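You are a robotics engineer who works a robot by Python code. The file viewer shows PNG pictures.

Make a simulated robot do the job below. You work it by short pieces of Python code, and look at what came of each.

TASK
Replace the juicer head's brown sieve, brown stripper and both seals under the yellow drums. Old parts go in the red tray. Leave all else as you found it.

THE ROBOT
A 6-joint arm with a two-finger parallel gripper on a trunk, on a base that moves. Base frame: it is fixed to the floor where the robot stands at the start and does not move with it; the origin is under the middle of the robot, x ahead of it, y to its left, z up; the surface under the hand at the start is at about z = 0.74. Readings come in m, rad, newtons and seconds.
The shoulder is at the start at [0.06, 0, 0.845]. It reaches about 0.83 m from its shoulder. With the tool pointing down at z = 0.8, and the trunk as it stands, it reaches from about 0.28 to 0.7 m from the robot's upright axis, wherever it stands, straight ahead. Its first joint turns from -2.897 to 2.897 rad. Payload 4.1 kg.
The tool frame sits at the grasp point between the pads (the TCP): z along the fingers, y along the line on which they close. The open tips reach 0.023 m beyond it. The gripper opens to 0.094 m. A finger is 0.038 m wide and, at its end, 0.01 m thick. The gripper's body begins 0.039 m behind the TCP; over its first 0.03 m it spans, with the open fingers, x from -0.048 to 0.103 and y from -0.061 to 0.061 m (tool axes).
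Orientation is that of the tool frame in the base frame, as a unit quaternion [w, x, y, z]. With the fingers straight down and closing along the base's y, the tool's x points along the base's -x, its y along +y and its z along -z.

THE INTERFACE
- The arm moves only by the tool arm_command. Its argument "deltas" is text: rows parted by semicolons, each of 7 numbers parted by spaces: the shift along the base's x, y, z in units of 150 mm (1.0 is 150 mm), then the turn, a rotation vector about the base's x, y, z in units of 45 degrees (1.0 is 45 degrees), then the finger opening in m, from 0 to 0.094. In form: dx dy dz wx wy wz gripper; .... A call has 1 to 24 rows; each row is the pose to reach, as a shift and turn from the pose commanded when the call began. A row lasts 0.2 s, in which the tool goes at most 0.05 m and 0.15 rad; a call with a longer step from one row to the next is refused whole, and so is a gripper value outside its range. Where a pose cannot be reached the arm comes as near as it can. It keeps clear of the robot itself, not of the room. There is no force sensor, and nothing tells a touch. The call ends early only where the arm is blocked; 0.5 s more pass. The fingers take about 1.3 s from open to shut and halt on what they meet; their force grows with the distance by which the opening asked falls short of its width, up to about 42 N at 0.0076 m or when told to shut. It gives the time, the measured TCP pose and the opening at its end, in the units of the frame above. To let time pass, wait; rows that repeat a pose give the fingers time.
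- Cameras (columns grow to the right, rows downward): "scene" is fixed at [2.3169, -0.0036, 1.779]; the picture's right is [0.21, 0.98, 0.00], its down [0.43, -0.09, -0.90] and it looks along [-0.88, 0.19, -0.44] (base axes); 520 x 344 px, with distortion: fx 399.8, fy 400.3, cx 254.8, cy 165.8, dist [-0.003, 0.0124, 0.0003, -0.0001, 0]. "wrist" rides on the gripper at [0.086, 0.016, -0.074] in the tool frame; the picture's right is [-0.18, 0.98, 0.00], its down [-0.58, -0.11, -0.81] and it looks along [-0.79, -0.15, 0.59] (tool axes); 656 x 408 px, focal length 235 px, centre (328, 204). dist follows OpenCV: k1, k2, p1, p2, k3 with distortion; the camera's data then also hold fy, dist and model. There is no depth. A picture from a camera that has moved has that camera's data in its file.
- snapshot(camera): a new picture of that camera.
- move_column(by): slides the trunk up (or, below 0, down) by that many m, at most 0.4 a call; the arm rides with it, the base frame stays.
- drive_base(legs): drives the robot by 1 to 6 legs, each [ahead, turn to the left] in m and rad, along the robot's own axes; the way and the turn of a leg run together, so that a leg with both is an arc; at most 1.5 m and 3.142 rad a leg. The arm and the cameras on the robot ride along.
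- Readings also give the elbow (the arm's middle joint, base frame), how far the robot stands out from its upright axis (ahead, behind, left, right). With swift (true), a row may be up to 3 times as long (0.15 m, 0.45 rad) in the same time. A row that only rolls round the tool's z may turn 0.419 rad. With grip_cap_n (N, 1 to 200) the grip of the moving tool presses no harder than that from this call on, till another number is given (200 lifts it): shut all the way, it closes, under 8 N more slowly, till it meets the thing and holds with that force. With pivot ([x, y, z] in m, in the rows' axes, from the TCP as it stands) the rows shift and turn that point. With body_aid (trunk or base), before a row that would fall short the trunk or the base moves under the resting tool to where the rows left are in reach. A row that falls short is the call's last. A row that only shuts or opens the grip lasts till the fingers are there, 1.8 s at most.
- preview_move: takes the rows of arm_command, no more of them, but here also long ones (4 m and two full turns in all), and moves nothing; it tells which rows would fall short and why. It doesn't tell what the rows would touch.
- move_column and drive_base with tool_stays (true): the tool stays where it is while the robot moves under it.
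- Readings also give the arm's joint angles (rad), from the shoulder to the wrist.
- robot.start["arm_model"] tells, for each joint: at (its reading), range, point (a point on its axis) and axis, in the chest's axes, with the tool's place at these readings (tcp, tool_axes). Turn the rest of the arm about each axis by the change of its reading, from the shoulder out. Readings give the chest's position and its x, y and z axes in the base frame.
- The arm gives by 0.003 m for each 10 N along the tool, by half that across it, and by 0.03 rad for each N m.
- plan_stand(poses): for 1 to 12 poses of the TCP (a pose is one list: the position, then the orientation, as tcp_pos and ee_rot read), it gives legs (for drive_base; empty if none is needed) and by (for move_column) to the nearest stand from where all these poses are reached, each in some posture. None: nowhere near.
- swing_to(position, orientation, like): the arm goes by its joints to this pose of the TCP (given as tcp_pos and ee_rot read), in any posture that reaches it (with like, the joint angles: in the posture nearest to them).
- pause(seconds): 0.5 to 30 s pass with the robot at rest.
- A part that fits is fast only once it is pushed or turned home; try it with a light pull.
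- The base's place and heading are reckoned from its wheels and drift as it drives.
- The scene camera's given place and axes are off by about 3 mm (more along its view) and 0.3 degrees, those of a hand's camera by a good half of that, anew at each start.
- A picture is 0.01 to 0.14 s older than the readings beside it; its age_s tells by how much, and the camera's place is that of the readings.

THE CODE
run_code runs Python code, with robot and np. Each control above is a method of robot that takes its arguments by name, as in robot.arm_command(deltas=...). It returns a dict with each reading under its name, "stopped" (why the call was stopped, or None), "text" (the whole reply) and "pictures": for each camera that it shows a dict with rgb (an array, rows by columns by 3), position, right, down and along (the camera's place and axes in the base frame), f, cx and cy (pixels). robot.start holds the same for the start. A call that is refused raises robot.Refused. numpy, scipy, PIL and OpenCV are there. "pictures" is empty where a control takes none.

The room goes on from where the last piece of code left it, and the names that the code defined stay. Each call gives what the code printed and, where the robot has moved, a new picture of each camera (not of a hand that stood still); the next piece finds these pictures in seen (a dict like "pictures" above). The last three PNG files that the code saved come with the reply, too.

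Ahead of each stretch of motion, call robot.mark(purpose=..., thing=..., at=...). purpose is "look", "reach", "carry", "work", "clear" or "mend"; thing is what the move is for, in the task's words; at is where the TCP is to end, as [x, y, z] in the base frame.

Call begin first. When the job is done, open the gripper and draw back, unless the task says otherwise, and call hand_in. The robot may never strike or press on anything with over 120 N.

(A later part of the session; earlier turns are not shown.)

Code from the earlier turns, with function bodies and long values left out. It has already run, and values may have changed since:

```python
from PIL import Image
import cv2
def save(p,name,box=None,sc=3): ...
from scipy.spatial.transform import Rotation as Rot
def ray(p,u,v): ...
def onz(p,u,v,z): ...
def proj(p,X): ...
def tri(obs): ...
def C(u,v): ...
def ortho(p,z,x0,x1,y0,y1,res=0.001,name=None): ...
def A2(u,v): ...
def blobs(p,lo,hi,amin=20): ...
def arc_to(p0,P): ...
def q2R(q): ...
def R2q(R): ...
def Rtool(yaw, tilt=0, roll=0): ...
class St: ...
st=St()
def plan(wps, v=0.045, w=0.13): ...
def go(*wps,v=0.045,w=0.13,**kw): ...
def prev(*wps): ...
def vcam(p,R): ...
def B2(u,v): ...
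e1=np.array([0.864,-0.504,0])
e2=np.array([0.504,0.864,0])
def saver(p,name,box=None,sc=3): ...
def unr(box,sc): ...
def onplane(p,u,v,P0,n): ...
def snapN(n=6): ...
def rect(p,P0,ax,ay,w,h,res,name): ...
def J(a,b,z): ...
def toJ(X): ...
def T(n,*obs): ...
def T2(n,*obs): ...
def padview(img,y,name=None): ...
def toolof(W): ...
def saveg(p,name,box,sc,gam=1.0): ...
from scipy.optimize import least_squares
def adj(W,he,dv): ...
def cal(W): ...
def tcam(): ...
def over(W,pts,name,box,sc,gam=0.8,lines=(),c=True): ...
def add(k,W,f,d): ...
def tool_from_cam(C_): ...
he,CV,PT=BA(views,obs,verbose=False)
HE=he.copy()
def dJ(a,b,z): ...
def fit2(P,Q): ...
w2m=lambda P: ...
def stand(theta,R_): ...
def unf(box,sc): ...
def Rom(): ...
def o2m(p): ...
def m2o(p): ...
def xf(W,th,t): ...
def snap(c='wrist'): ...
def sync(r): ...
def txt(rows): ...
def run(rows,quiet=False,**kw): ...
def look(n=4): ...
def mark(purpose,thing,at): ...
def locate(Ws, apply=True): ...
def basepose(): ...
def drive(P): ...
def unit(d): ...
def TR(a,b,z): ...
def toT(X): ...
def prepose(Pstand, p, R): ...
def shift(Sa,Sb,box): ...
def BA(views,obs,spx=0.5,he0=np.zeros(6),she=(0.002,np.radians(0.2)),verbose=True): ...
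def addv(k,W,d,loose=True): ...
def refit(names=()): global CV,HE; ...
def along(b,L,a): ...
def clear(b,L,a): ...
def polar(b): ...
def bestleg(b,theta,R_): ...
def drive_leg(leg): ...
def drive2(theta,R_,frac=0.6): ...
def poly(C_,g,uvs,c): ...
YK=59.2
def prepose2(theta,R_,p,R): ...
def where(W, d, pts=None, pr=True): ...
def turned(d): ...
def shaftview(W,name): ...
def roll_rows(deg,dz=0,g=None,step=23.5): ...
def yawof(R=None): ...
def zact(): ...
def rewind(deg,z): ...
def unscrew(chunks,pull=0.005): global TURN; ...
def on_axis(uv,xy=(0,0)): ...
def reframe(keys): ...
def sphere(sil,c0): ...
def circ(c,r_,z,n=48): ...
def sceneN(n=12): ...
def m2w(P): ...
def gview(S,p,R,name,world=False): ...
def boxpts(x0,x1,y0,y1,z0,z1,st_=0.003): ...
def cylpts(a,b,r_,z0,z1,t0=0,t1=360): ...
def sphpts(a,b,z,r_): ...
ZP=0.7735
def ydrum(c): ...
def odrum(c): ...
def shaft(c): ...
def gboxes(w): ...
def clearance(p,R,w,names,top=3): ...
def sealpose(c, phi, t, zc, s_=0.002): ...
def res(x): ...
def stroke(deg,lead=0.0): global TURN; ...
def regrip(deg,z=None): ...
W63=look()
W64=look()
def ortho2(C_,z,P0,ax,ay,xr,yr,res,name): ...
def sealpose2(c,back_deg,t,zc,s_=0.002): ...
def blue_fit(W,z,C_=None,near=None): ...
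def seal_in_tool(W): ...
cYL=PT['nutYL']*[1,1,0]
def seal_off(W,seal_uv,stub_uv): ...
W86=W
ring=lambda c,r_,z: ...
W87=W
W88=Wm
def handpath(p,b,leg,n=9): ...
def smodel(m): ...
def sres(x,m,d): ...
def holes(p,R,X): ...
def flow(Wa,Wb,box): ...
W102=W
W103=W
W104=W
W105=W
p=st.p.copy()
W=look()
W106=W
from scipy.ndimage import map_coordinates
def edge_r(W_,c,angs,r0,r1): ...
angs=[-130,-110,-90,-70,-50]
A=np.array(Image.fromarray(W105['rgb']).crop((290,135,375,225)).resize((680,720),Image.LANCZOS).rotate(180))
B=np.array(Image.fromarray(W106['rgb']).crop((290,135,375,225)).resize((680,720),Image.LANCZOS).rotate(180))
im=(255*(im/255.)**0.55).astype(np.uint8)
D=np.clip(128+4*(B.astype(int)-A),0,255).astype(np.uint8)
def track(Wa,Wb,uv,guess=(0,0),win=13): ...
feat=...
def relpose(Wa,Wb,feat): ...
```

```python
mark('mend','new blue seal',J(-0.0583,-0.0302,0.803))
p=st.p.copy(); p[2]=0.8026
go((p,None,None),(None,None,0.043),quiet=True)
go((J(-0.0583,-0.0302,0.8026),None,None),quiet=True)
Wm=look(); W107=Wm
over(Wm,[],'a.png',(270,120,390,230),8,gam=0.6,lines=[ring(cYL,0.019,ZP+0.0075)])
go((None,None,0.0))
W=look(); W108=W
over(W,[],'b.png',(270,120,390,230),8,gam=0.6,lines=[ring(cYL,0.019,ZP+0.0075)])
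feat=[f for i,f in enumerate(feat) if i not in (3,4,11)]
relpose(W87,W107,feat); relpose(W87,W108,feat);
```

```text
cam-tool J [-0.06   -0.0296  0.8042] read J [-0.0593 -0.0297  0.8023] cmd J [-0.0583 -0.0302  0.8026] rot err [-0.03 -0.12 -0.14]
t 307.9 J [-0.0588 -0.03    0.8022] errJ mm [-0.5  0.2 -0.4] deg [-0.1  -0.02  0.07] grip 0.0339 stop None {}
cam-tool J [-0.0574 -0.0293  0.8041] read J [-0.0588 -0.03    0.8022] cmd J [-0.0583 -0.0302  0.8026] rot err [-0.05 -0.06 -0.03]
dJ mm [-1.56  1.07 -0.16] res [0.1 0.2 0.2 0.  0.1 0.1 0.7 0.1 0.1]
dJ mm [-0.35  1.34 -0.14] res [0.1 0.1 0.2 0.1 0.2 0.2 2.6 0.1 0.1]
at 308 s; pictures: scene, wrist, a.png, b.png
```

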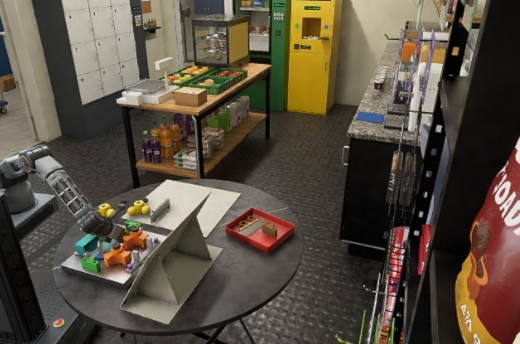

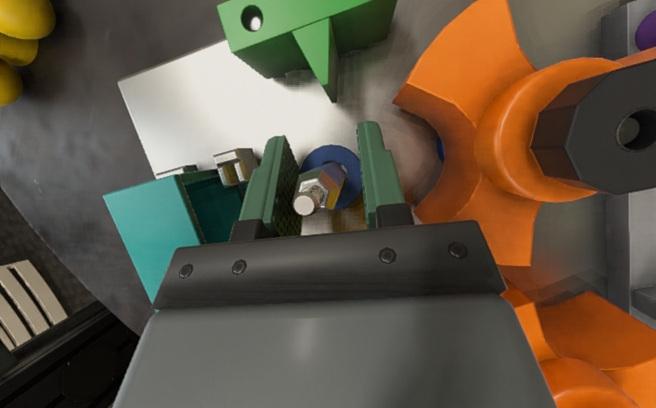

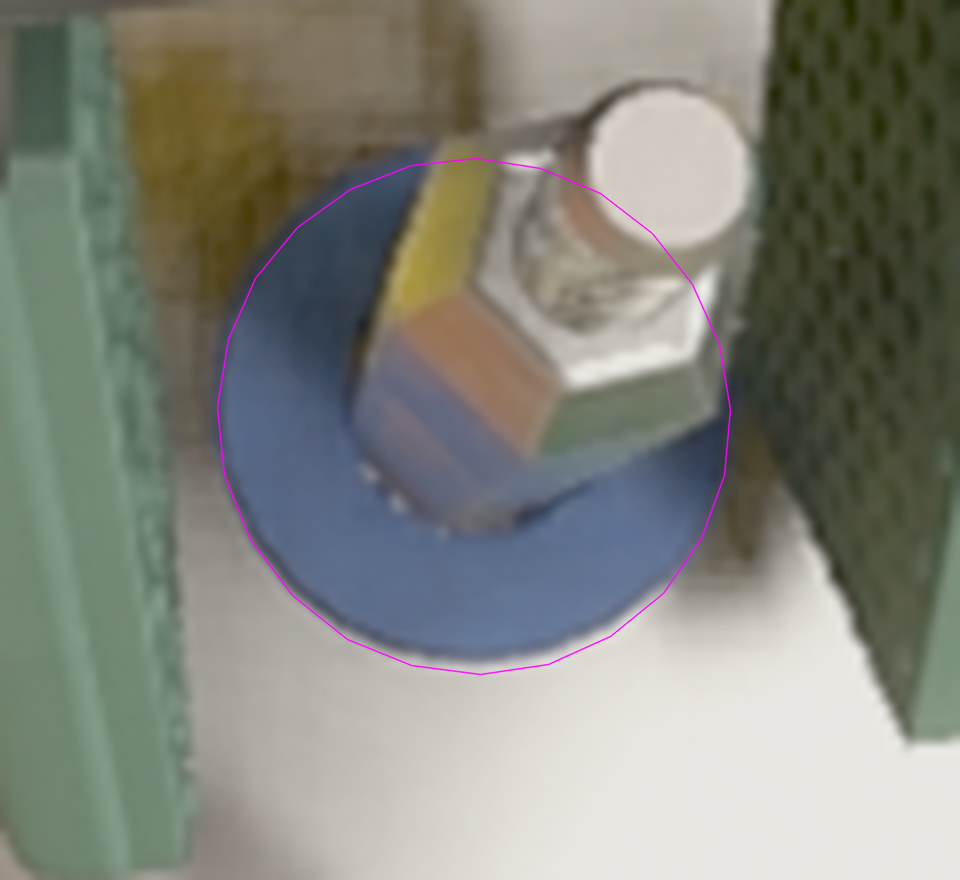

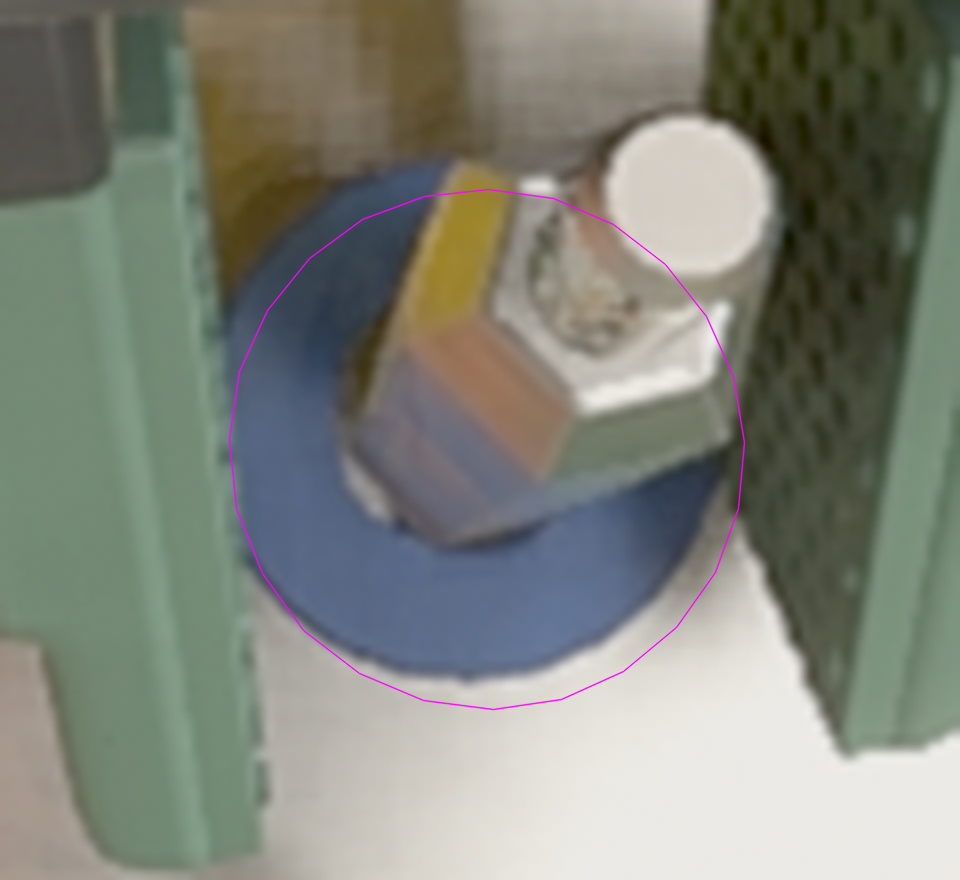

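```python
mark('work','new blue seal',J(-0.0593,-0.0314,0.803))
go((J(-0.0593,-0.0314,0.812),None,None,0.01),(J(-0.0593,-0.0314,0.822),None,None,0.012),(J(-0.0593,-0.0314,0.806),None,None,0.014),(J(-0.0593,-0.0314,0.7965),None,None,0.005))
W=look(); W109=W
over(W,[],'a.png',(270,120,390,230),8,gam=0.6,lines=[ring(cYL,0.019,ZP+0.0075)])
relpose(W87,W109,feat);
```

```text
t 309.3 J [-0.0596 -0.0307  0.8028] errJ mm [-0.3  0.7  6.3] deg [ 0.1   0.02 -0.1 ] grip 0.0339 stop None {}
cam-tool J [-0.0602 -0.0298  0.8036] read J [-0.0596 -0.0307  0.8028] cmd J [-0.0593 -0.0314  0.7965] rot err [ 0.26 -0.03 -0.07]
dJ mm [-1.1  -0.11 -0.1 ] res [0.  0.1 0.2 0.2 0.1 0.2 2.  0.2 0.2]
at 309 s; pictures: scene, wrist, a.png
```

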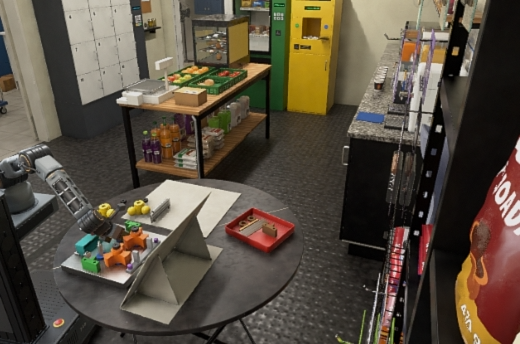

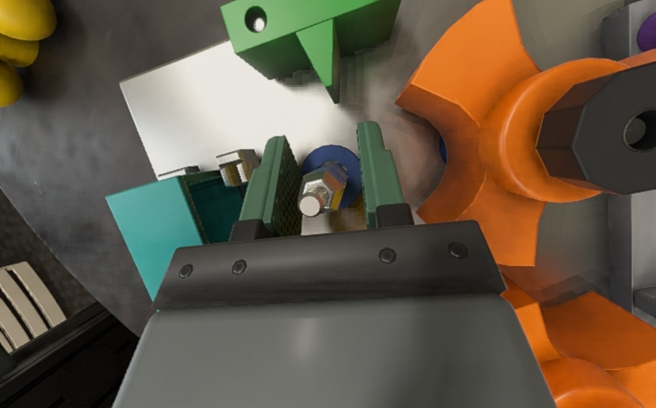

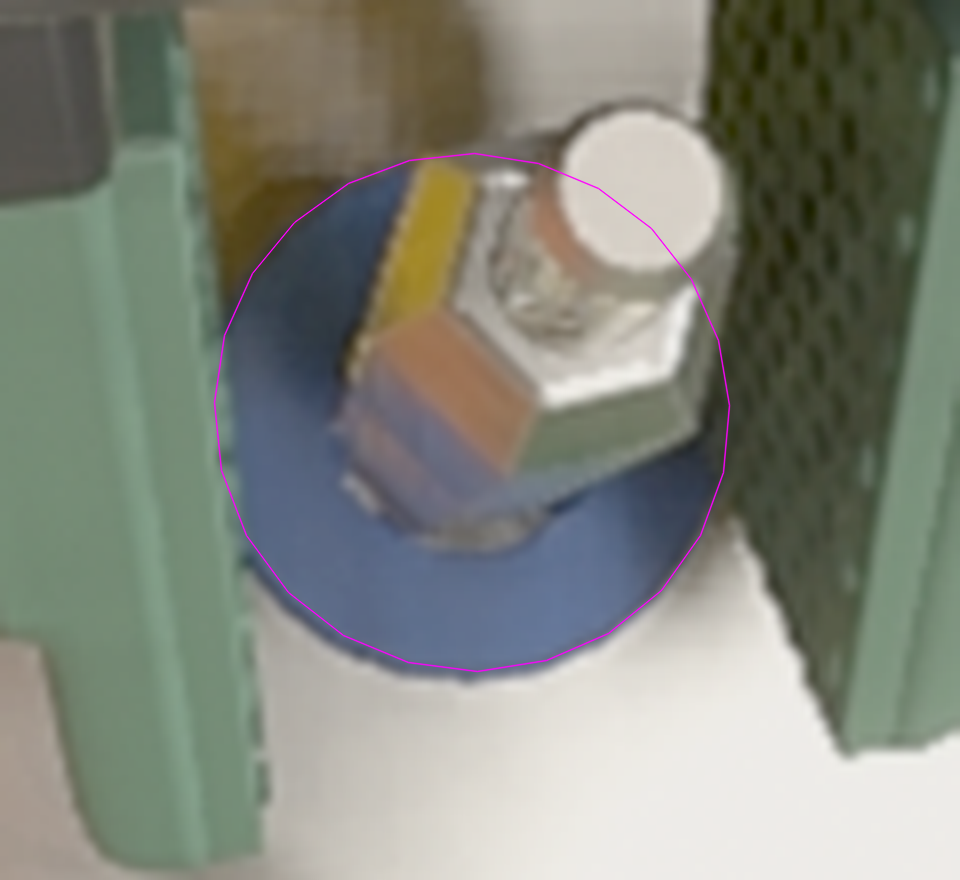

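```python
r=go((J(-0.0593,-0.0314,0.8052),None,None,0.005))
W=look(); W110=W
relpose(W109,W110,[((u,v),z) for (u,v),z in [((106,196),0.8235),((120,80),ZP),((256,20),0.8115),((534,265),0.823),((310.5,204),0.8498),((638,130),0.852),((297,39),0.8115),((335,101),0.776),((217,155),0.79)]])
print('knob shift px',flow(W109,W110,(520,60,650,200)))
for n,w_ in [('109',W109),('110',W110)]: print(n,edge_r(w_,(331.5,177.5),angs,26,39))
```

```text
t 310.1 J [-0.0588 -0.0302  0.8047] errJ mm [ 0.5  1.2 -0.5] deg [ 0.02 -0.18 -0.12] grip 0.0339 stop None {}
cam-tool J [-0.0591 -0.0315  0.8069] read J [-0.0588 -0.0302  0.8047] cmd J [-0.0593 -0.0314  0.8052] rot err [ 0.16 -0.04 -0.03]
dJ mm [ 0.4  -0.01  1.99] res [0.2 0.1 0.3 0.1 0.2 0.1 0.2 0.1 0.1]
knob shift px [-6.79 -0.75]
109 [33.89 33.45 33.46 33.53 33.25]
110 [33.62 33.51 33.51 33.69 33.32]
at 310 s; pictures: scene, wrist
```

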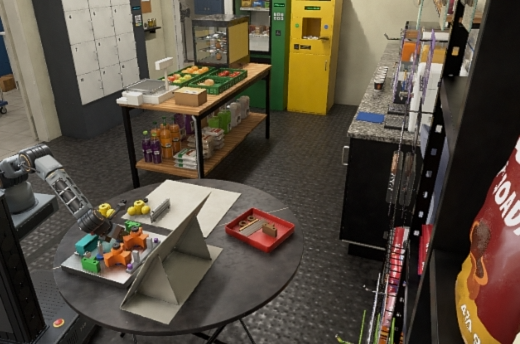

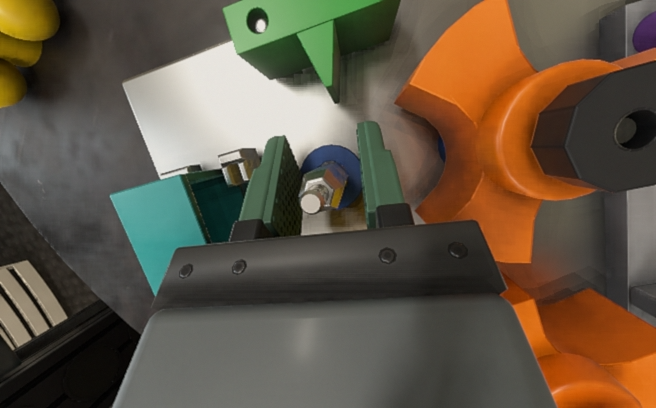

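```python
def fit_ring(W_,C_,z,angs,c0,r=0.019,dr=0.004):
    im=W_['rgb'].astype(float).mean(2); P=[]
    for a in angs:
        rr=np.arange(r-dr,r+dr,0.00003); u=unit(a-30.25)
        uv=proj(C_,np.r_[c0[:2],z]+rr[:,None]*u); v=map_coordinates(im,[uv[:,1],uv[:,0]],order=1)
        g=np.gradient(np.convolve(v,np.ones(15)/15,'same'))[20:-20]; k=np.argmax(np.abs(g))+20
        P.append(c0[:2]+rr[k]*u[:2])
    P=np.array(P); so=least_squares(lambda x:np.linalg.norm(P-x,axis=1)-r,c0[:2],loss='soft_l1',f_scale=0.0002)
    return so.x,np.round(so.fun*1000,1)
u4=unr((200,40,460,260),4); u8=unr((270,120,390,230),8)
for n,w_,suv,an in [('old before grip',W86,u4(540,307),range(90,280,15)),('old gripped',W87,u8(656,216),range(115,235,10)),('new released',W107,u8(669,166),range(95,235,10)),('new pressed',W109,u8(641,190),range(115,235,10))]:
    C_=cal(w_); dz=toolof(w_)[0][2]-((toolof(w_)[0][2]+w_['tcp'][2])/2)
    s_=onz(C_,*suv,0.8498+dz); c,res=fit_ring(w_,C_,ZP+0.0075+dz,an,s_)
    d=np.r_[c-s_[:2],0]; print(n,'seal-shaft mm',np.round([d@e1*1000,d@e2*1000],1),res)
```

```text
old before grip seal-shaft mm [-0.2  0.1] [-0.7  0.1 -0.  -0.1 -0.   0.1  0.  -0.1 -0.  -0.   0.2 -0.4 -0.1]
old gripped seal-shaft mm [ 0.1 -0.6] [-0.1  0.   0.1 -0.1  0.   0.3 -0.1  0.  -0.1 -0.1  0.1  0. ]
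new released seal-shaft mm [ 0.3 -0.4] [ 3.8 -0.1 -0.2  0.   0.2  0.1 -0.2  0.  -0.3 -0.   0.2  0.1  0.3 -0.5]
new pressed seal-shaft mm [-0.5 -0.6] [ 0.1  0.1 -0.1  0.   0.1 -0.3 -0.1  0.1 -0.1 -0.   0.   0.1]
at 310 s; pictures: none, as the robot has not moved
```

```python
mark('clear','new blue seal',J(-0.0593,-0.031,0.87))
go((J(-0.0593,-0.0309,0.8020),None,None,0.005),(None,None,0.045),quiet=True)
W=look(); W111=W
over(W,[],'b.png',(270,120,390,230),6,gam=0.6,lines=[ring(cYL,0.019,ZP+0.0075)])
pD=np.r_[PT['drumL'][:2],0.809]; print(PT['drumL'],YK)
wps=[(J(-0.0593,-0.031,0.86),None,None,0.035),(J(-0.075,-0.045,0.895),Rtool(-30,-37),0.048),(J(-0.16,-0.16,0.90),Rtool(25,-12),0.056),(pD+[0,0,0.06],Rtool(YK),0.06),(pD+[0,0,0.04],Rtool(YK),0.06,0.025)]
prev(*[w_[:2] for w_ in wps])
mark('reach','left yellow drum',pD)
go(*wps,v=0.045,w=0.14)
W=look(); W112=W
over(W,[PT['drumL']],'a.png',(200,20,460,240),4,gam=0.7)
```

```text
cam-tool J [-0.0594 -0.0312  0.8042] read J [-0.0582 -0.0319  0.8037] cmd J [-0.0593 -0.0309  0.802 ] rot err [ 0.05 -0.05 -0.1 ]
[ 0.6056 -0.3178  0.7945] 59.2
every row is in reach
t 315.1 J [-0.2296 -0.2494  0.8474] errJ mm [ 0.2 -0.4 -1.6] deg [ 0.21 -0.15  0.13] grip 0.0599 stop None {}
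cam-tool J [-0.23   -0.2499  0.8498] read J [-0.2296 -0.2494  0.8474] cmd J [-0.2298 -0.249   0.849 ] rot err [ 0.05 -0.03  0.16]
at 315 s; pictures: scene, wrist, b.png, a.png
```

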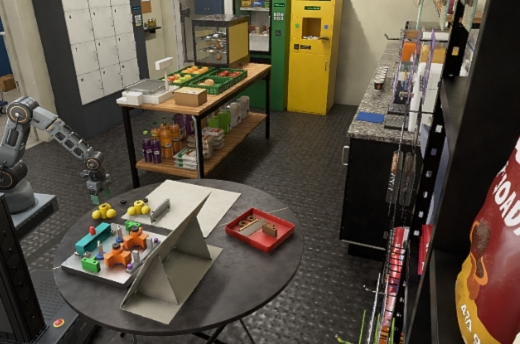

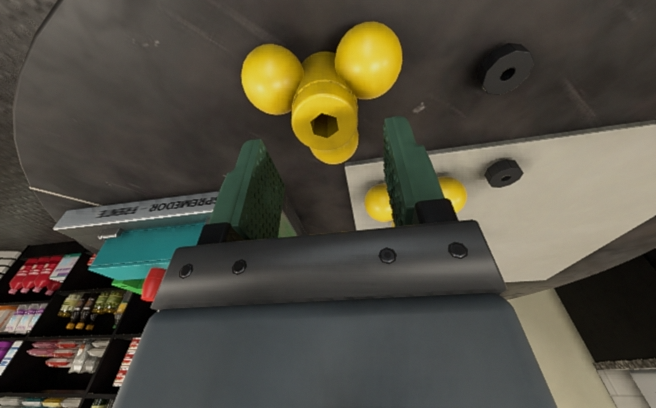

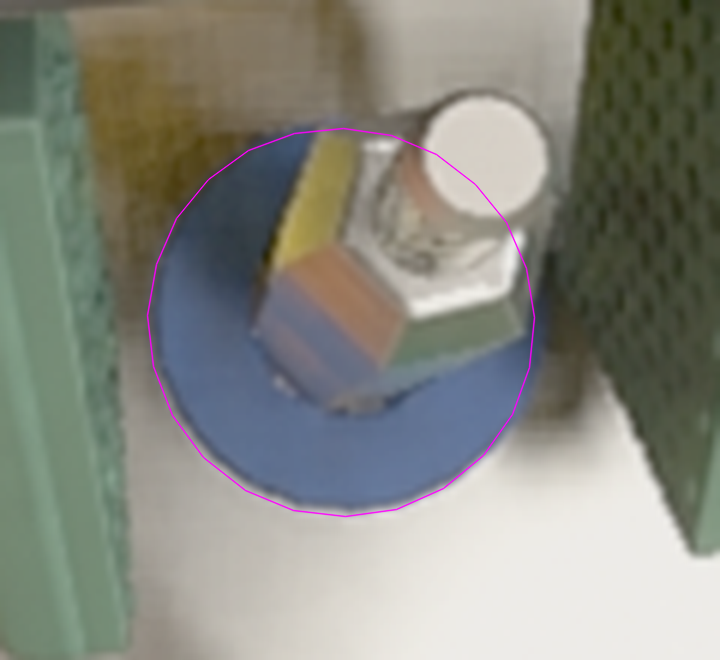

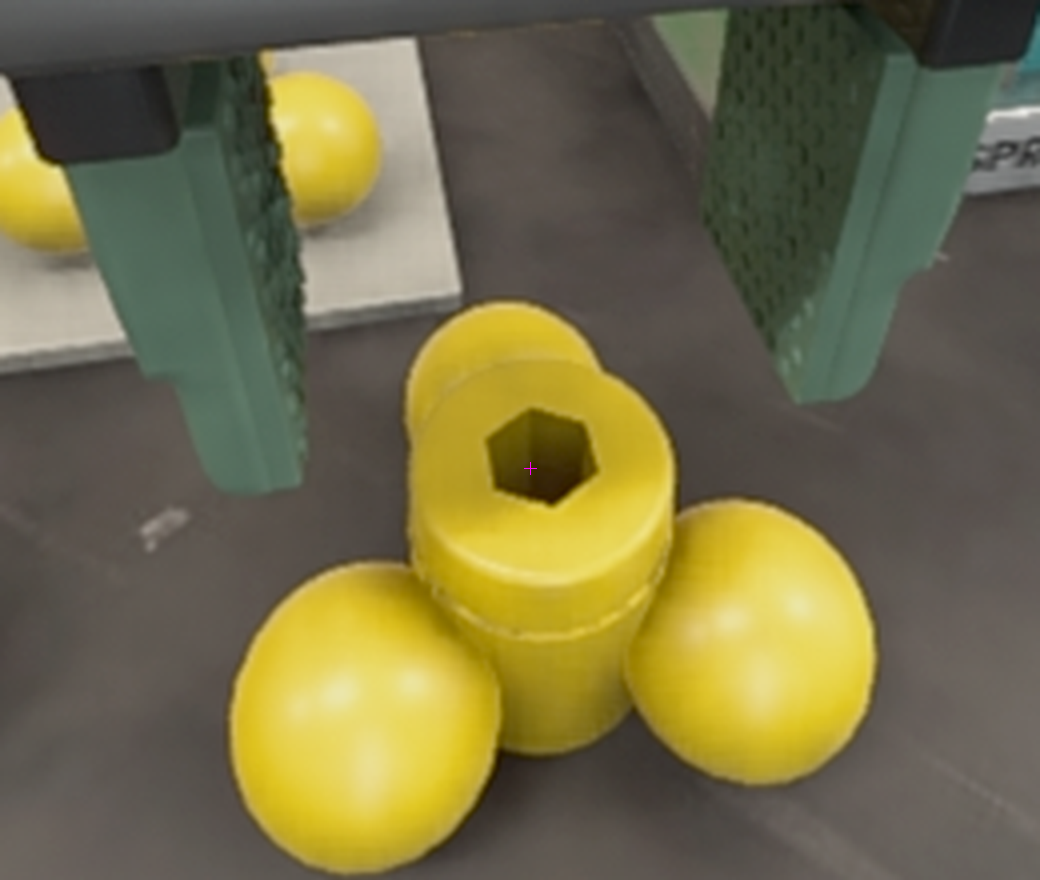

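```python
over(W,[],'a.png',(290,90,360,160),13,gam=0.8)
for n,w_ in [('63',W63),('64',W64)]: print(n,toJ(toolof(w_)[0]),toJ(w_['tcp']),yawof(toolof(w_)[1]))
over(W63,[],'b.png',(280,125,375,205),11,gam=0.8)
im=np.concatenate([np.array(Image.fromarray(w_['rgb']).crop((180,0,480,260)).resize((750,650),Image.LANCZOS).rotate(180)) for w_ in (W63,W64)],1); Image.fromarray(im).save('c.png')
```

```text
63 [-0.0637 -0.03    0.8511] [-0.0635 -0.0299  0.8505] 59.141592618068245
64 [-0.0639 -0.0292  0.9236] [-0.0636 -0.03    0.9238] 59.20526194457829
at 315 s; pictures: a.png, b.png, c.png
```

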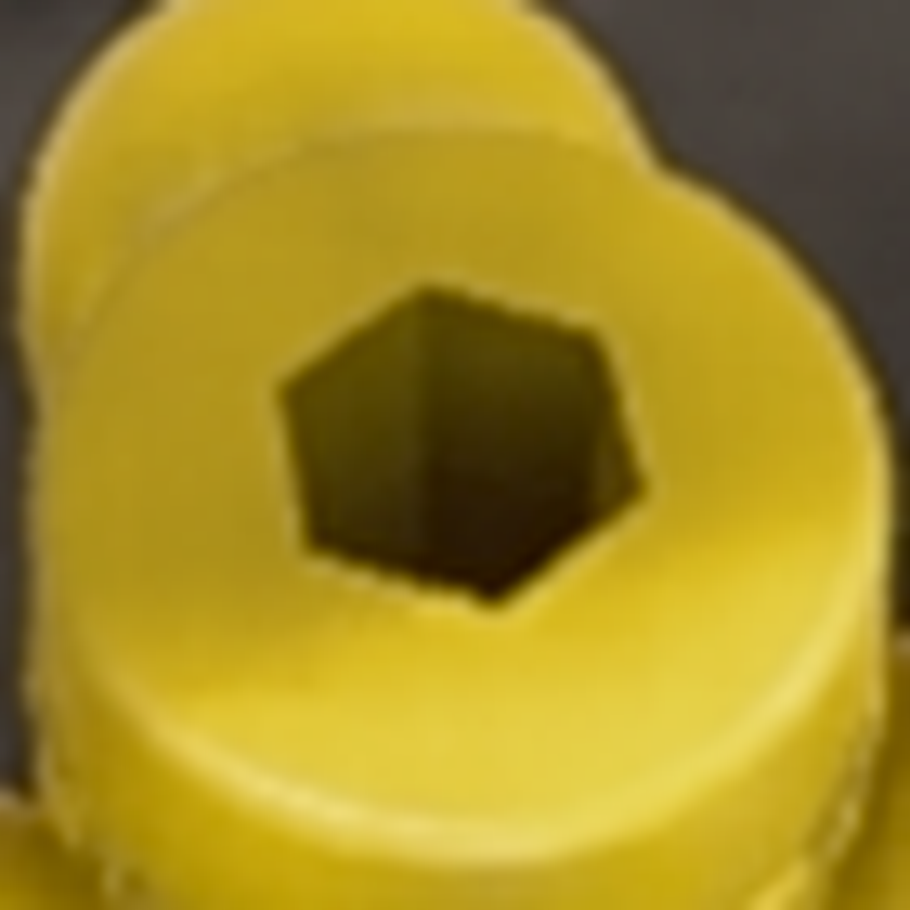

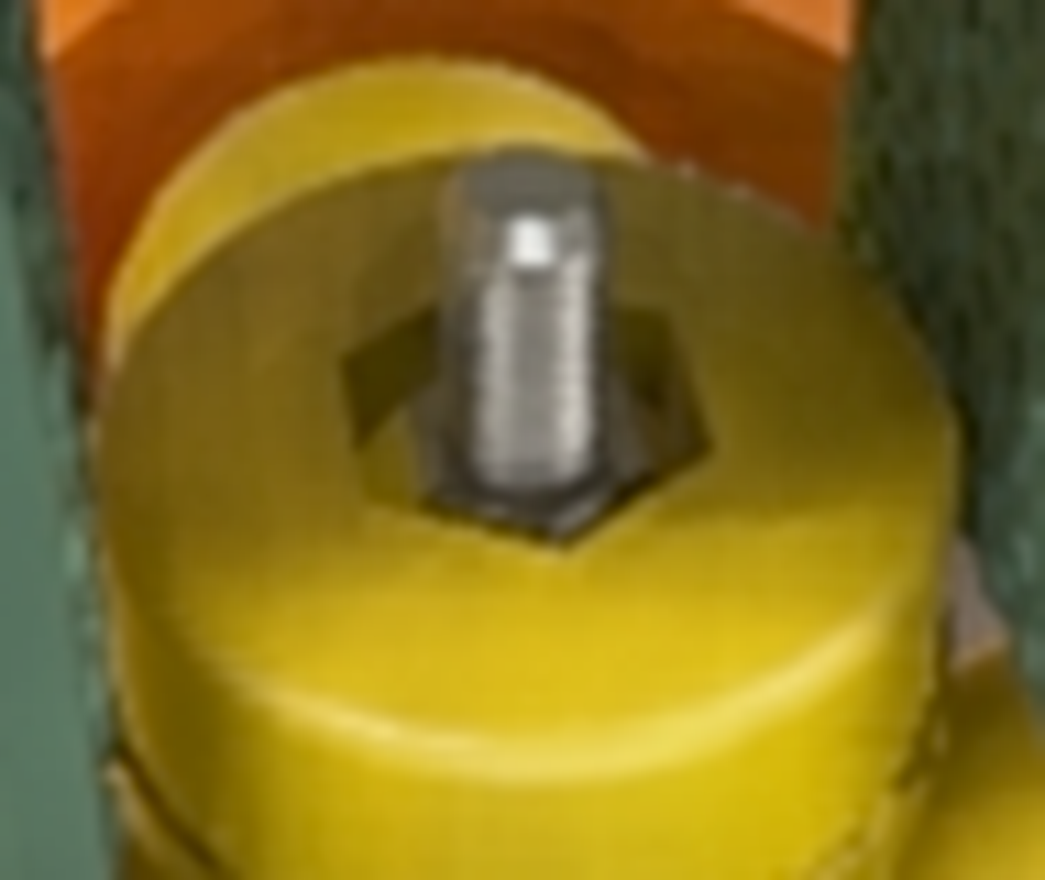

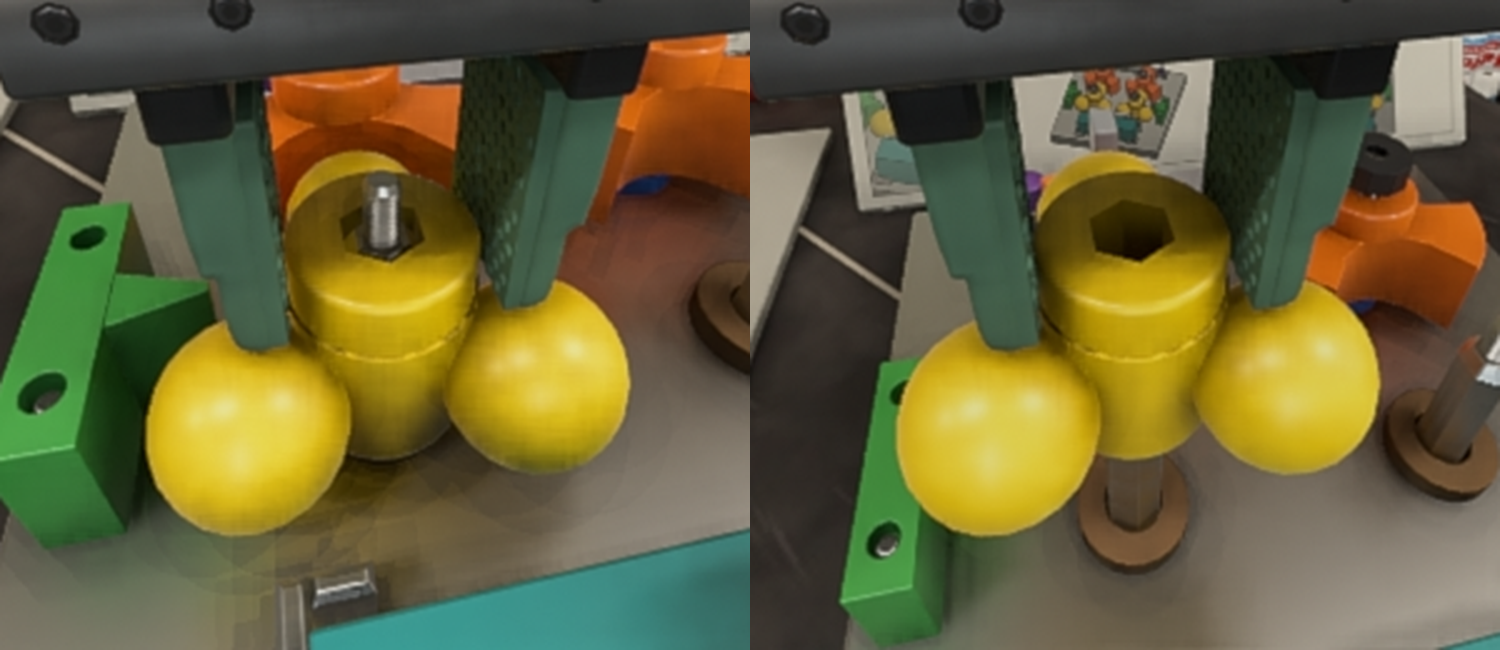

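```python
def hexfit(uvs,ks,rr=0.00905):
    # corners k*60 deg from tool +x (towards the camera), counted toward tool +y
    def res(x):
        P=np.array([[x[0]+rr*np.cos(x[3]+np.radians(60*k)),x[1]+rr*np.sin(x[3]+np.radians(60*k)),x[2]] for k in ks])
        return (proj(tcam(),P)-np.array(uvs)).ravel()
    so=least_squares(res,[0,0,0.03,0],x_scale=0.001); print('hex',so.x[:3],'deg',np.degrees(so.x[3]).round(2),so.fun.round(1)); return so.x
ua=unr((290,90,360,160),13); ub=unr((280,125,375,205),11)
hx=hexfit([ua(497,612),ua(303,549),ua(278,392),ua(426,283),ua(598,332),ua(649,492)],range(6))
h63=hexfit([ub(566,551),ub(366,502),ub(340,362),ub(667,309),ub(716,449)],[0,1,2,4,5])
# height known: solve x,y,angle only
def hexz(uvs,ks,z):
    P=np.array([onz(tcam(),*uv,z)[:2] for uv in uvs]); A=np.exp(1j*np.radians(60*np.array(list(ks))))
    M=np.c_[np.ones(len(A)),A]; c,k=np.linalg.lstsq(M,P[:,0]+1j*P[:,1],rcond=None)[0]
    print('centre',round(c.real,4),round(c.imag,4),'r',round(abs(k),5),'deg',round(np.degrees(np.angle(k)),2)); return np.array([c.real,c.imag,z]),np.degrees(np.angle(k))
hexz([ua(497,612),ua(303,549),ua(278,392),ua(426,283),ua(598,332),ua(649,492)],range(6),0.8486-0.7945)
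hexz([ub(566,551),ub(366,502),ub(340,362),ub(667,309),ub(716,449)],[0,1,2,4,5],0.8508-0.8357)
```

```text
hex [ 0.0028 -0.0012  0.0474] deg 0.06 [-0.1  0.  -0.3 -0.2  0.1  0.6  0.3  0.  -0.1 -0.1  0.2 -0.2]
hex [0.0052 0.001  0.009 ] deg -0.83 [-0.1 -0.  -0.2  0.   0.2  0.3  0.1 -0.3 -0.   0. ]
centre -0.0019 -0.0022 r 0.00954 deg -0.1
centre -0.0008 -0.0002 r 0.00972 deg -1.07
at 315 s; pictures: none, as the robot has not moved
```

```python
pD=st.p+st.R.apply([-0.0014,-0.002,0.0405])
mark('reach','left yellow drum',pD)
go((pD+[0,0,0.015],None,0.054,0.025),(pD,None,None,0.015))
go((None,None,0.0))
W=look(); W113=W
over(W,[],'a.png',(280,125,375,205),11,gam=0.7)
over(W64,[],'b.png',(280,125,375,205),11,gam=0.7)
```

```text
t 316.2 J [-0.2278 -0.2492  0.8075] errJ mm [-0.1 -1.5 -1. ] deg [ 0.05 -0.1   0.13] grip 0.0541 stop None {}
t 317.5 J [-0.2278 -0.2493  0.8074] errJ mm [-0.  -1.6 -1.1] deg [ 0.05 -0.1   0.13] grip 0.0413 stop None {}
cam-tool J [-0.228  -0.2501  0.808 ] read J [-0.2278 -0.2493  0.8074] cmd J [-0.2278 -0.2477  0.8085] rot err [0.07 0.03 0.22]
at 318 s; pictures: scene, wrist, a.png, b.png
```

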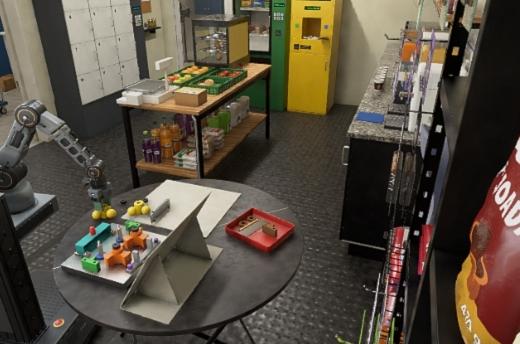

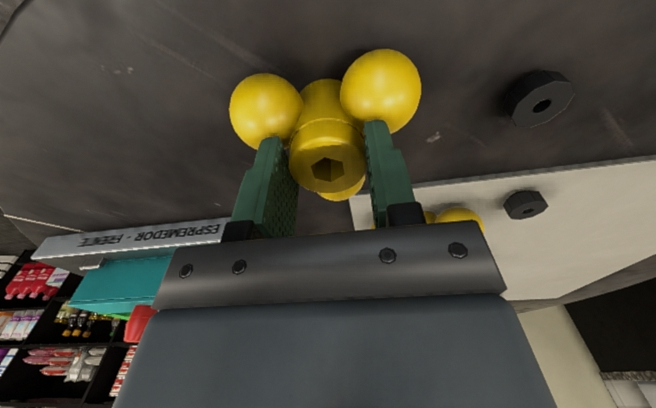

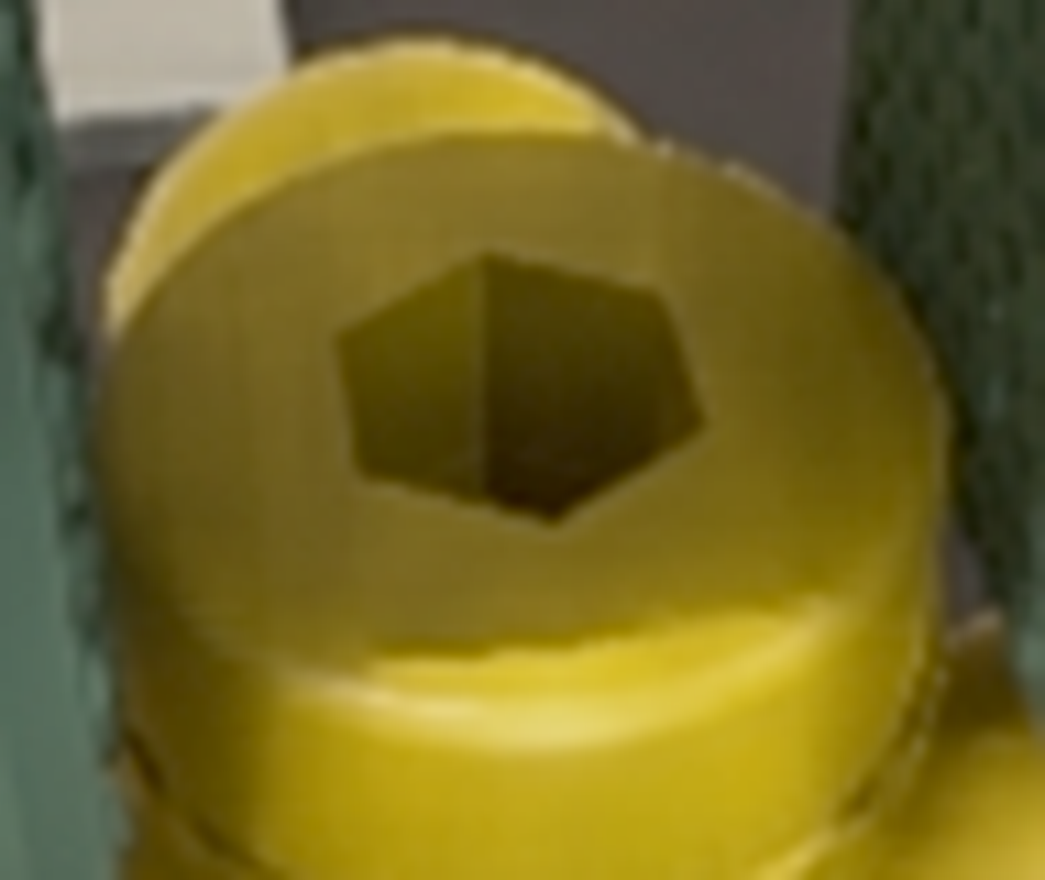

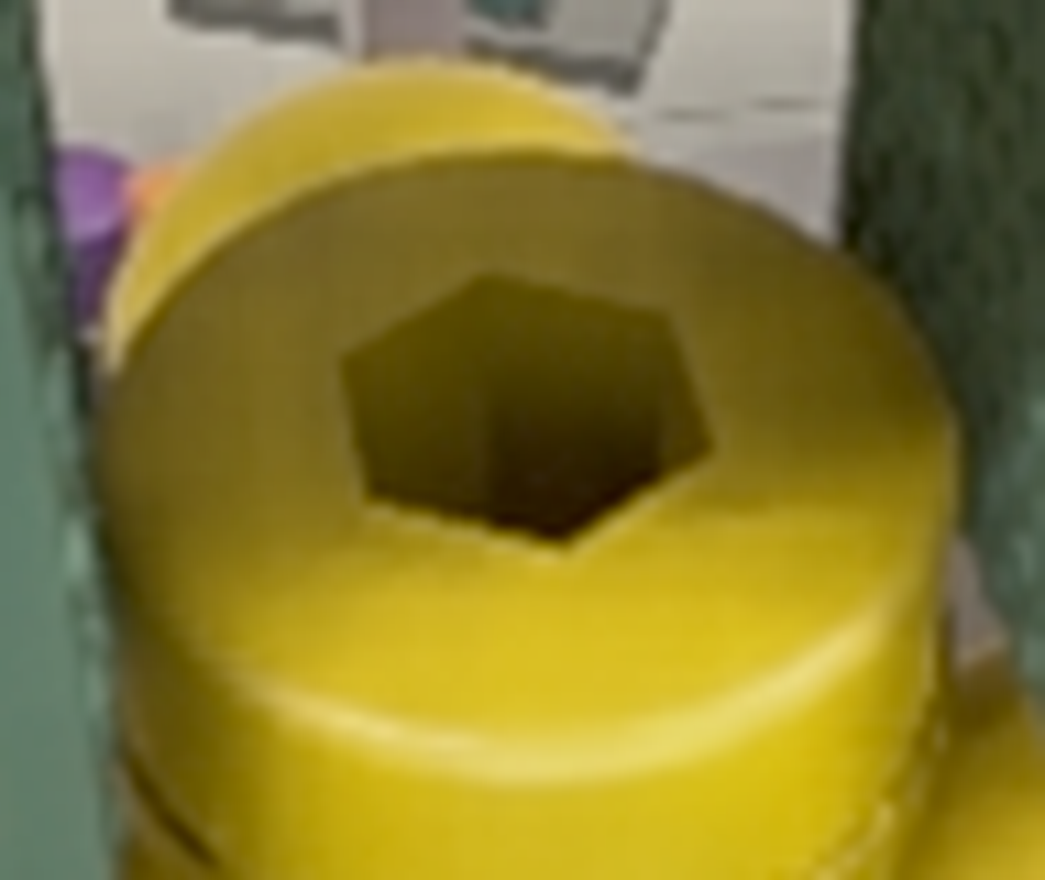

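```python
pY=J(-0.0632,-0.0298,0.8495)
mark('carry','left yellow drum',pY)
ph=pY.copy(); ph[2]=0.9237
go((st.p+[0,0,0.04],None,None,0.03),(J(-0.19,-0.2,0.925),None,None),(J(-0.085,-0.06,0.942),None,None),(ph+[0,0,0.012],None,None,0.025),(ph,None,None,0.012),v=0.045)
W=look(); W114=W
nm=['nutOL','nutOR','gfar','gnear','stubR','trBL','trFL','red']
over(W,[PT[n] for n in nm],'a.png',(120,0,520,260),3,gam=0.7)
over(W64,[PT[n] for n in nm],'b.png',(120,0,520,260),3,gam=0.7)
```

```text
t 320.3 J [-0.0615 -0.0288  0.9237] errJ mm [1.7 1.  0. ] deg [ 0.05 -0.1   0.13] grip 0.0413 stop None {}
cam-tool J [-0.0623 -0.0296  0.9235] read J [-0.0615 -0.0288  0.9237] cmd J [-0.0632 -0.0298  0.9237] rot err [0.02 0.01 0.25]
at 320 s; pictures: scene, wrist, a.png, b.png
```

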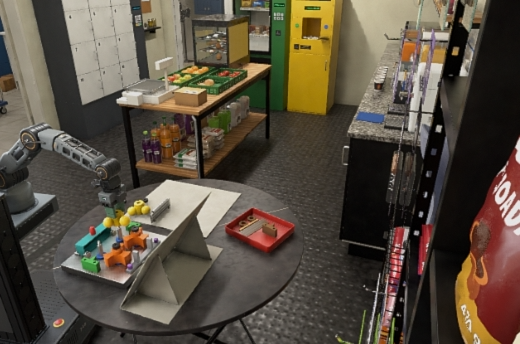

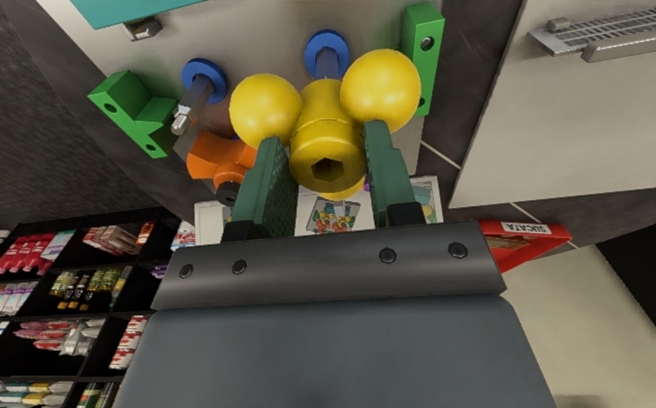

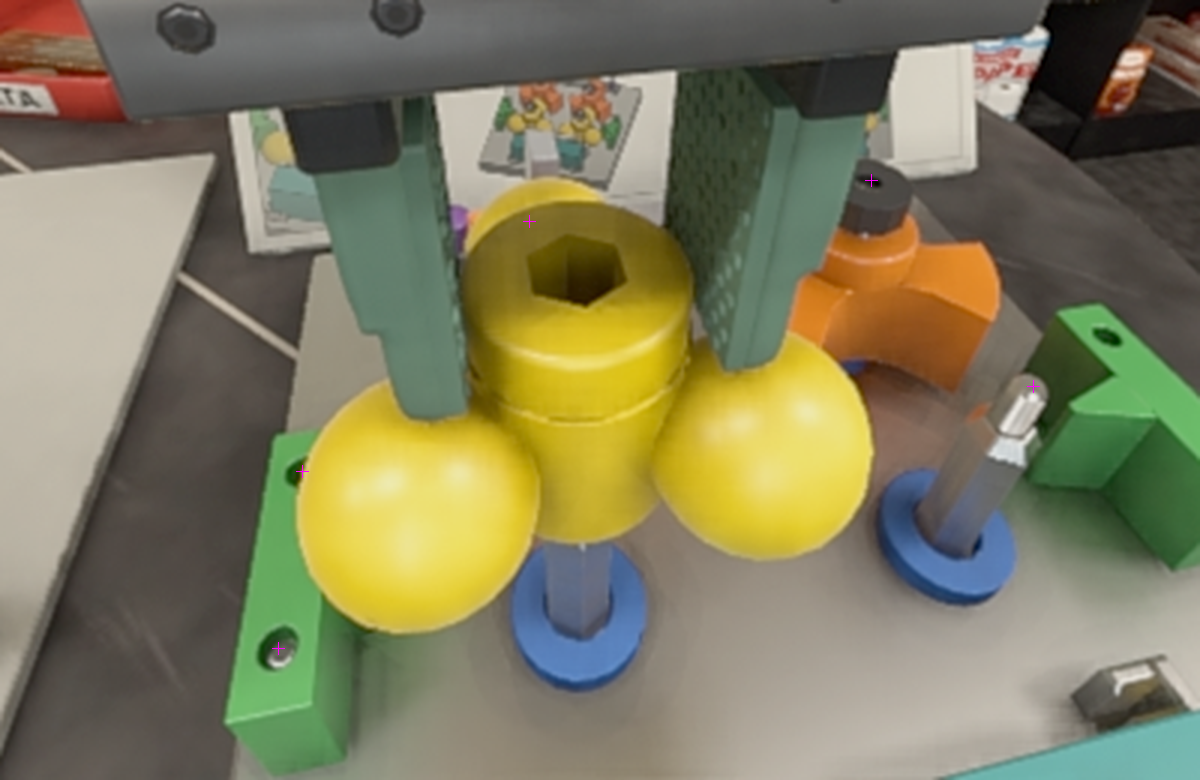

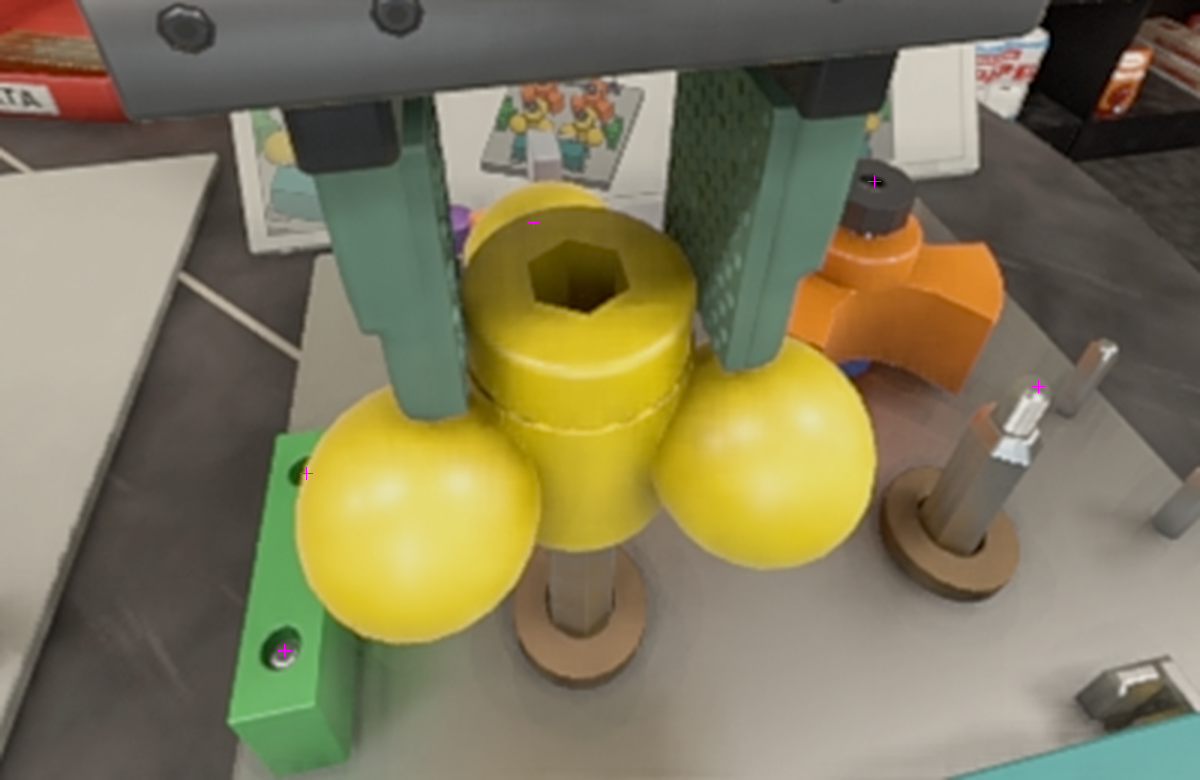

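```python
def yel(W_):
    im=W_['rgb'].astype(float); return (im[...,1]-im[...,2])
def edgept(Y,p,n,L=4):
    t=np.arange(-L,L,0.05); tn=np.array([-n[1],n[0]])
    v=np.mean([map_coordinates(Y,[p[1]+t*n[1]+s_*tn[1],p[0]+t*n[0]+s_*tn[0]],order=1) for s_ in(-1,0,1)],0)
    g=np.abs(np.gradient(np.convolve(v,np.ones(10)/10,'same')))[10:-10]; k=np.argmax(g); w=np.clip(g-0.5*g[k],0,None)*(np.abs(np.arange(len(g))-k)<30)
    return (t[10:-10]*w).sum()/w.sum()
def drumdiff(Wa,Wb,top=np.array([-0.0008,-0.0002,0.0151])):
    T=tcam(); Ya,Yb=yel(Wa),yel(Wb); S_=[]
    u3=unr((120,0,520,260),3)
    # balls: (centre uv, radii uv, angles in the turned picture, 3D centre)
    for cu,ru,an,c3 in [((417,513),(122,128),range(40,220,20),top+[0.016,0.0277,0.033]),((765,453),(111,116),range(-40,150,20),top+[0.016,-0.0277,0.033])]:
        for a in an:
            n=np.array([np.cos(np.radians(a)),np.sin(np.radians(a))]); uv=np.array(u3(*(np.array(cu)+n*ru))); o,d=ray(T,*uv); d=d/np.linalg.norm(d)
            S_.append((uv,-n,o+d*((c3-o)@d)))
    for a in range(-35,36,14):
        P=top+[0.0195*np.cos(np.radians(a+10)),0.0195*np.sin(np.radians(a+10)),0.055]; Q=top+[0.0205*np.cos(np.radians(a+10)),0.0205*np.sin(np.radians(a+10)),0.055]
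        uv,u2=proj(T,[P,Q]); n=(u2-uv)/np.linalg.norm(u2-uv); S_.append((uv,n,P))
    for a in range(30,390,60):
        for s_ in(-0.002,0.002):
            n3=np.array([np.cos(np.radians(a)),np.sin(np.radians(a)),0]); t3=np.array([-n3[1],n3[0],0]); P=top+0.0083*n3+s_*t3
            uv,u2=proj(T,[P,P+0.001*t3]); tt=(u2-uv)/np.linalg.norm(u2-uv); S_.append((uv,np.array([-tt[1],tt[0]]),P))
    m=np.array([edgept(Yb,uv,n,5)-edgept(Ya,uv,n,5) for uv,n,P in S_]); P=np.array([s_[2] for s_ in S_]); N=np.array([s_[1] for s_ in S_])
    f=lambda x:((proj(T,Rot.from_rotvec(x[3:]).apply(P-top)+top+x[:3])-proj(T,P))*N).sum(1)-m
    so=least_squares(f,np.zeros(6),x_scale=[.001]*3+[.02]*3,loss='soft_l1',f_scale=0.15); x=so.x
    print('top shift mm',(x[:3]*1000).round(2),'rot deg',np.degrees(x[3:]).round(2),'bottom shift mm',((Rot.from_rotvec(x[3:]).apply([0,0,0.055])-[0,0,0.055]+x[:3])*1000).round(2)); print(m.round(1)); print(so.fun.round(1)); return x
xd=drumdiff(W64,W114)
u3=unr((120,0,520,260),3)
fY=[(u3(283,650),0.8115),(u3(229,722),0.8125),(u3(349,758),ZP),(u3(275,437),0.8125),(u3(316,256),ZP),(u3(217,156),0.7465),(u3(874,182),0.853),(u3(988,245),0.823),(u3(962,392),0.783),(u3(1015,450),0.834),(u3(1168,658),0.79),(u3(978,172),0.752),(u3(250,250),0.752)]
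relpose(W64,W114,fY);
```

```text
top shift mm [-1.66 -0.    0.05] rot deg [ 0.15  0.42 -0.12] bottom shift mm [-1.25 -0.15  0.05]
[-2.  -2.4 -3.  -3.2 -2.9 -2.2 -1.4 -0.4 -0.1  0.6 -0.2 -0.8 -1.9 -2.9 -3.2 -3.1 -2.7 -2.4 -1.5 -2.  -2.  -2.1 -2.1 -1.9 -0.2  2.1  2.1  0.   0.   3.2  3.6
 -1.8 -2.1  0.2  0.2  2.3  2.4]
[ 0.1 -0.1  0.   0.1  0.1 -0.1 -0.1 -0.2  0.4  0.1 -0.  -0.4 -0.2  0.1  0.1 -0.  -0.1  0.2  0.1  0.2 -0.  -0.   0.   0.  -1.4  0.  -0.  -0.  -0.  -5.1 -5.4
  0.2  0.4 -0.2 -0.2  0.   0. ]
dJ mm [ 0.92 -0.15  0.43] res [0.1 0.1 0.7 0.1 0.1 0.1 0.4 0.2 4.  0.  0.1 0.1 0.1]
at 320 s; pictures: none, as the robot has not moved
```

```python
p=dJ(-0.0009,-0.002,0)
r=go((np.r_[p[:2],0.917],None,None,0.006),(np.r_[p[:2],0.893],None,None,0.009))
W=look(); W115=W
over(W,[PT[n] for n in nm],'a.png',(120,0,520,260),3,gam=0.7)
xd=drumdiff(W114,W115)
```

```text
t 321.7 J [-0.062  -0.0316  0.8921] errJ mm [ 2.2  0.2 -0.9] deg [ 0.   -0.51  0.22] grip 0.0413 stop None {}
cam-tool J [-0.0619 -0.0304  0.8931] read J [-0.062  -0.0316  0.8921] cmd J [-0.0641 -0.0318  0.893 ] rot err [-0.21 -0.49  0.28]
top shift mm [-0.02  0.   -0.02] rot deg [-0.07 -0.   -0.03] bottom shift mm [-0.02  0.07 -0.02]
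[-0.1 -0.  -0.1 -0.6 -0.2  0.5  0.6  0.2 -0.5 -0.2 -0.1 -0.1 -0.1 -0.1 -0.  -0.1 -0.1  0.  -0.1 -0.   0.1 -0.2  0.   0.1  0.   0.  -0.   0.1 -0.1 -5.6 -0.
 -0.1 -0.1  0.   0.  -0.1  0. ]
[ 0.  -0.1  0.1  0.6  0.2 -0.4 -0.5 -0.1  0.6  0.2  0.  -0.1  0.   0.  -0.   0.   0.   0.   0.1 -0.1 -0.1  0.1 -0.1 -0.1  0.   0.1  0.1 -0.1  0.1  5.6 -0.
  0.1  0.1 -0.  -0.   0.1  0. ]
at 322 s; pictures: scene, wrist, a.png
```

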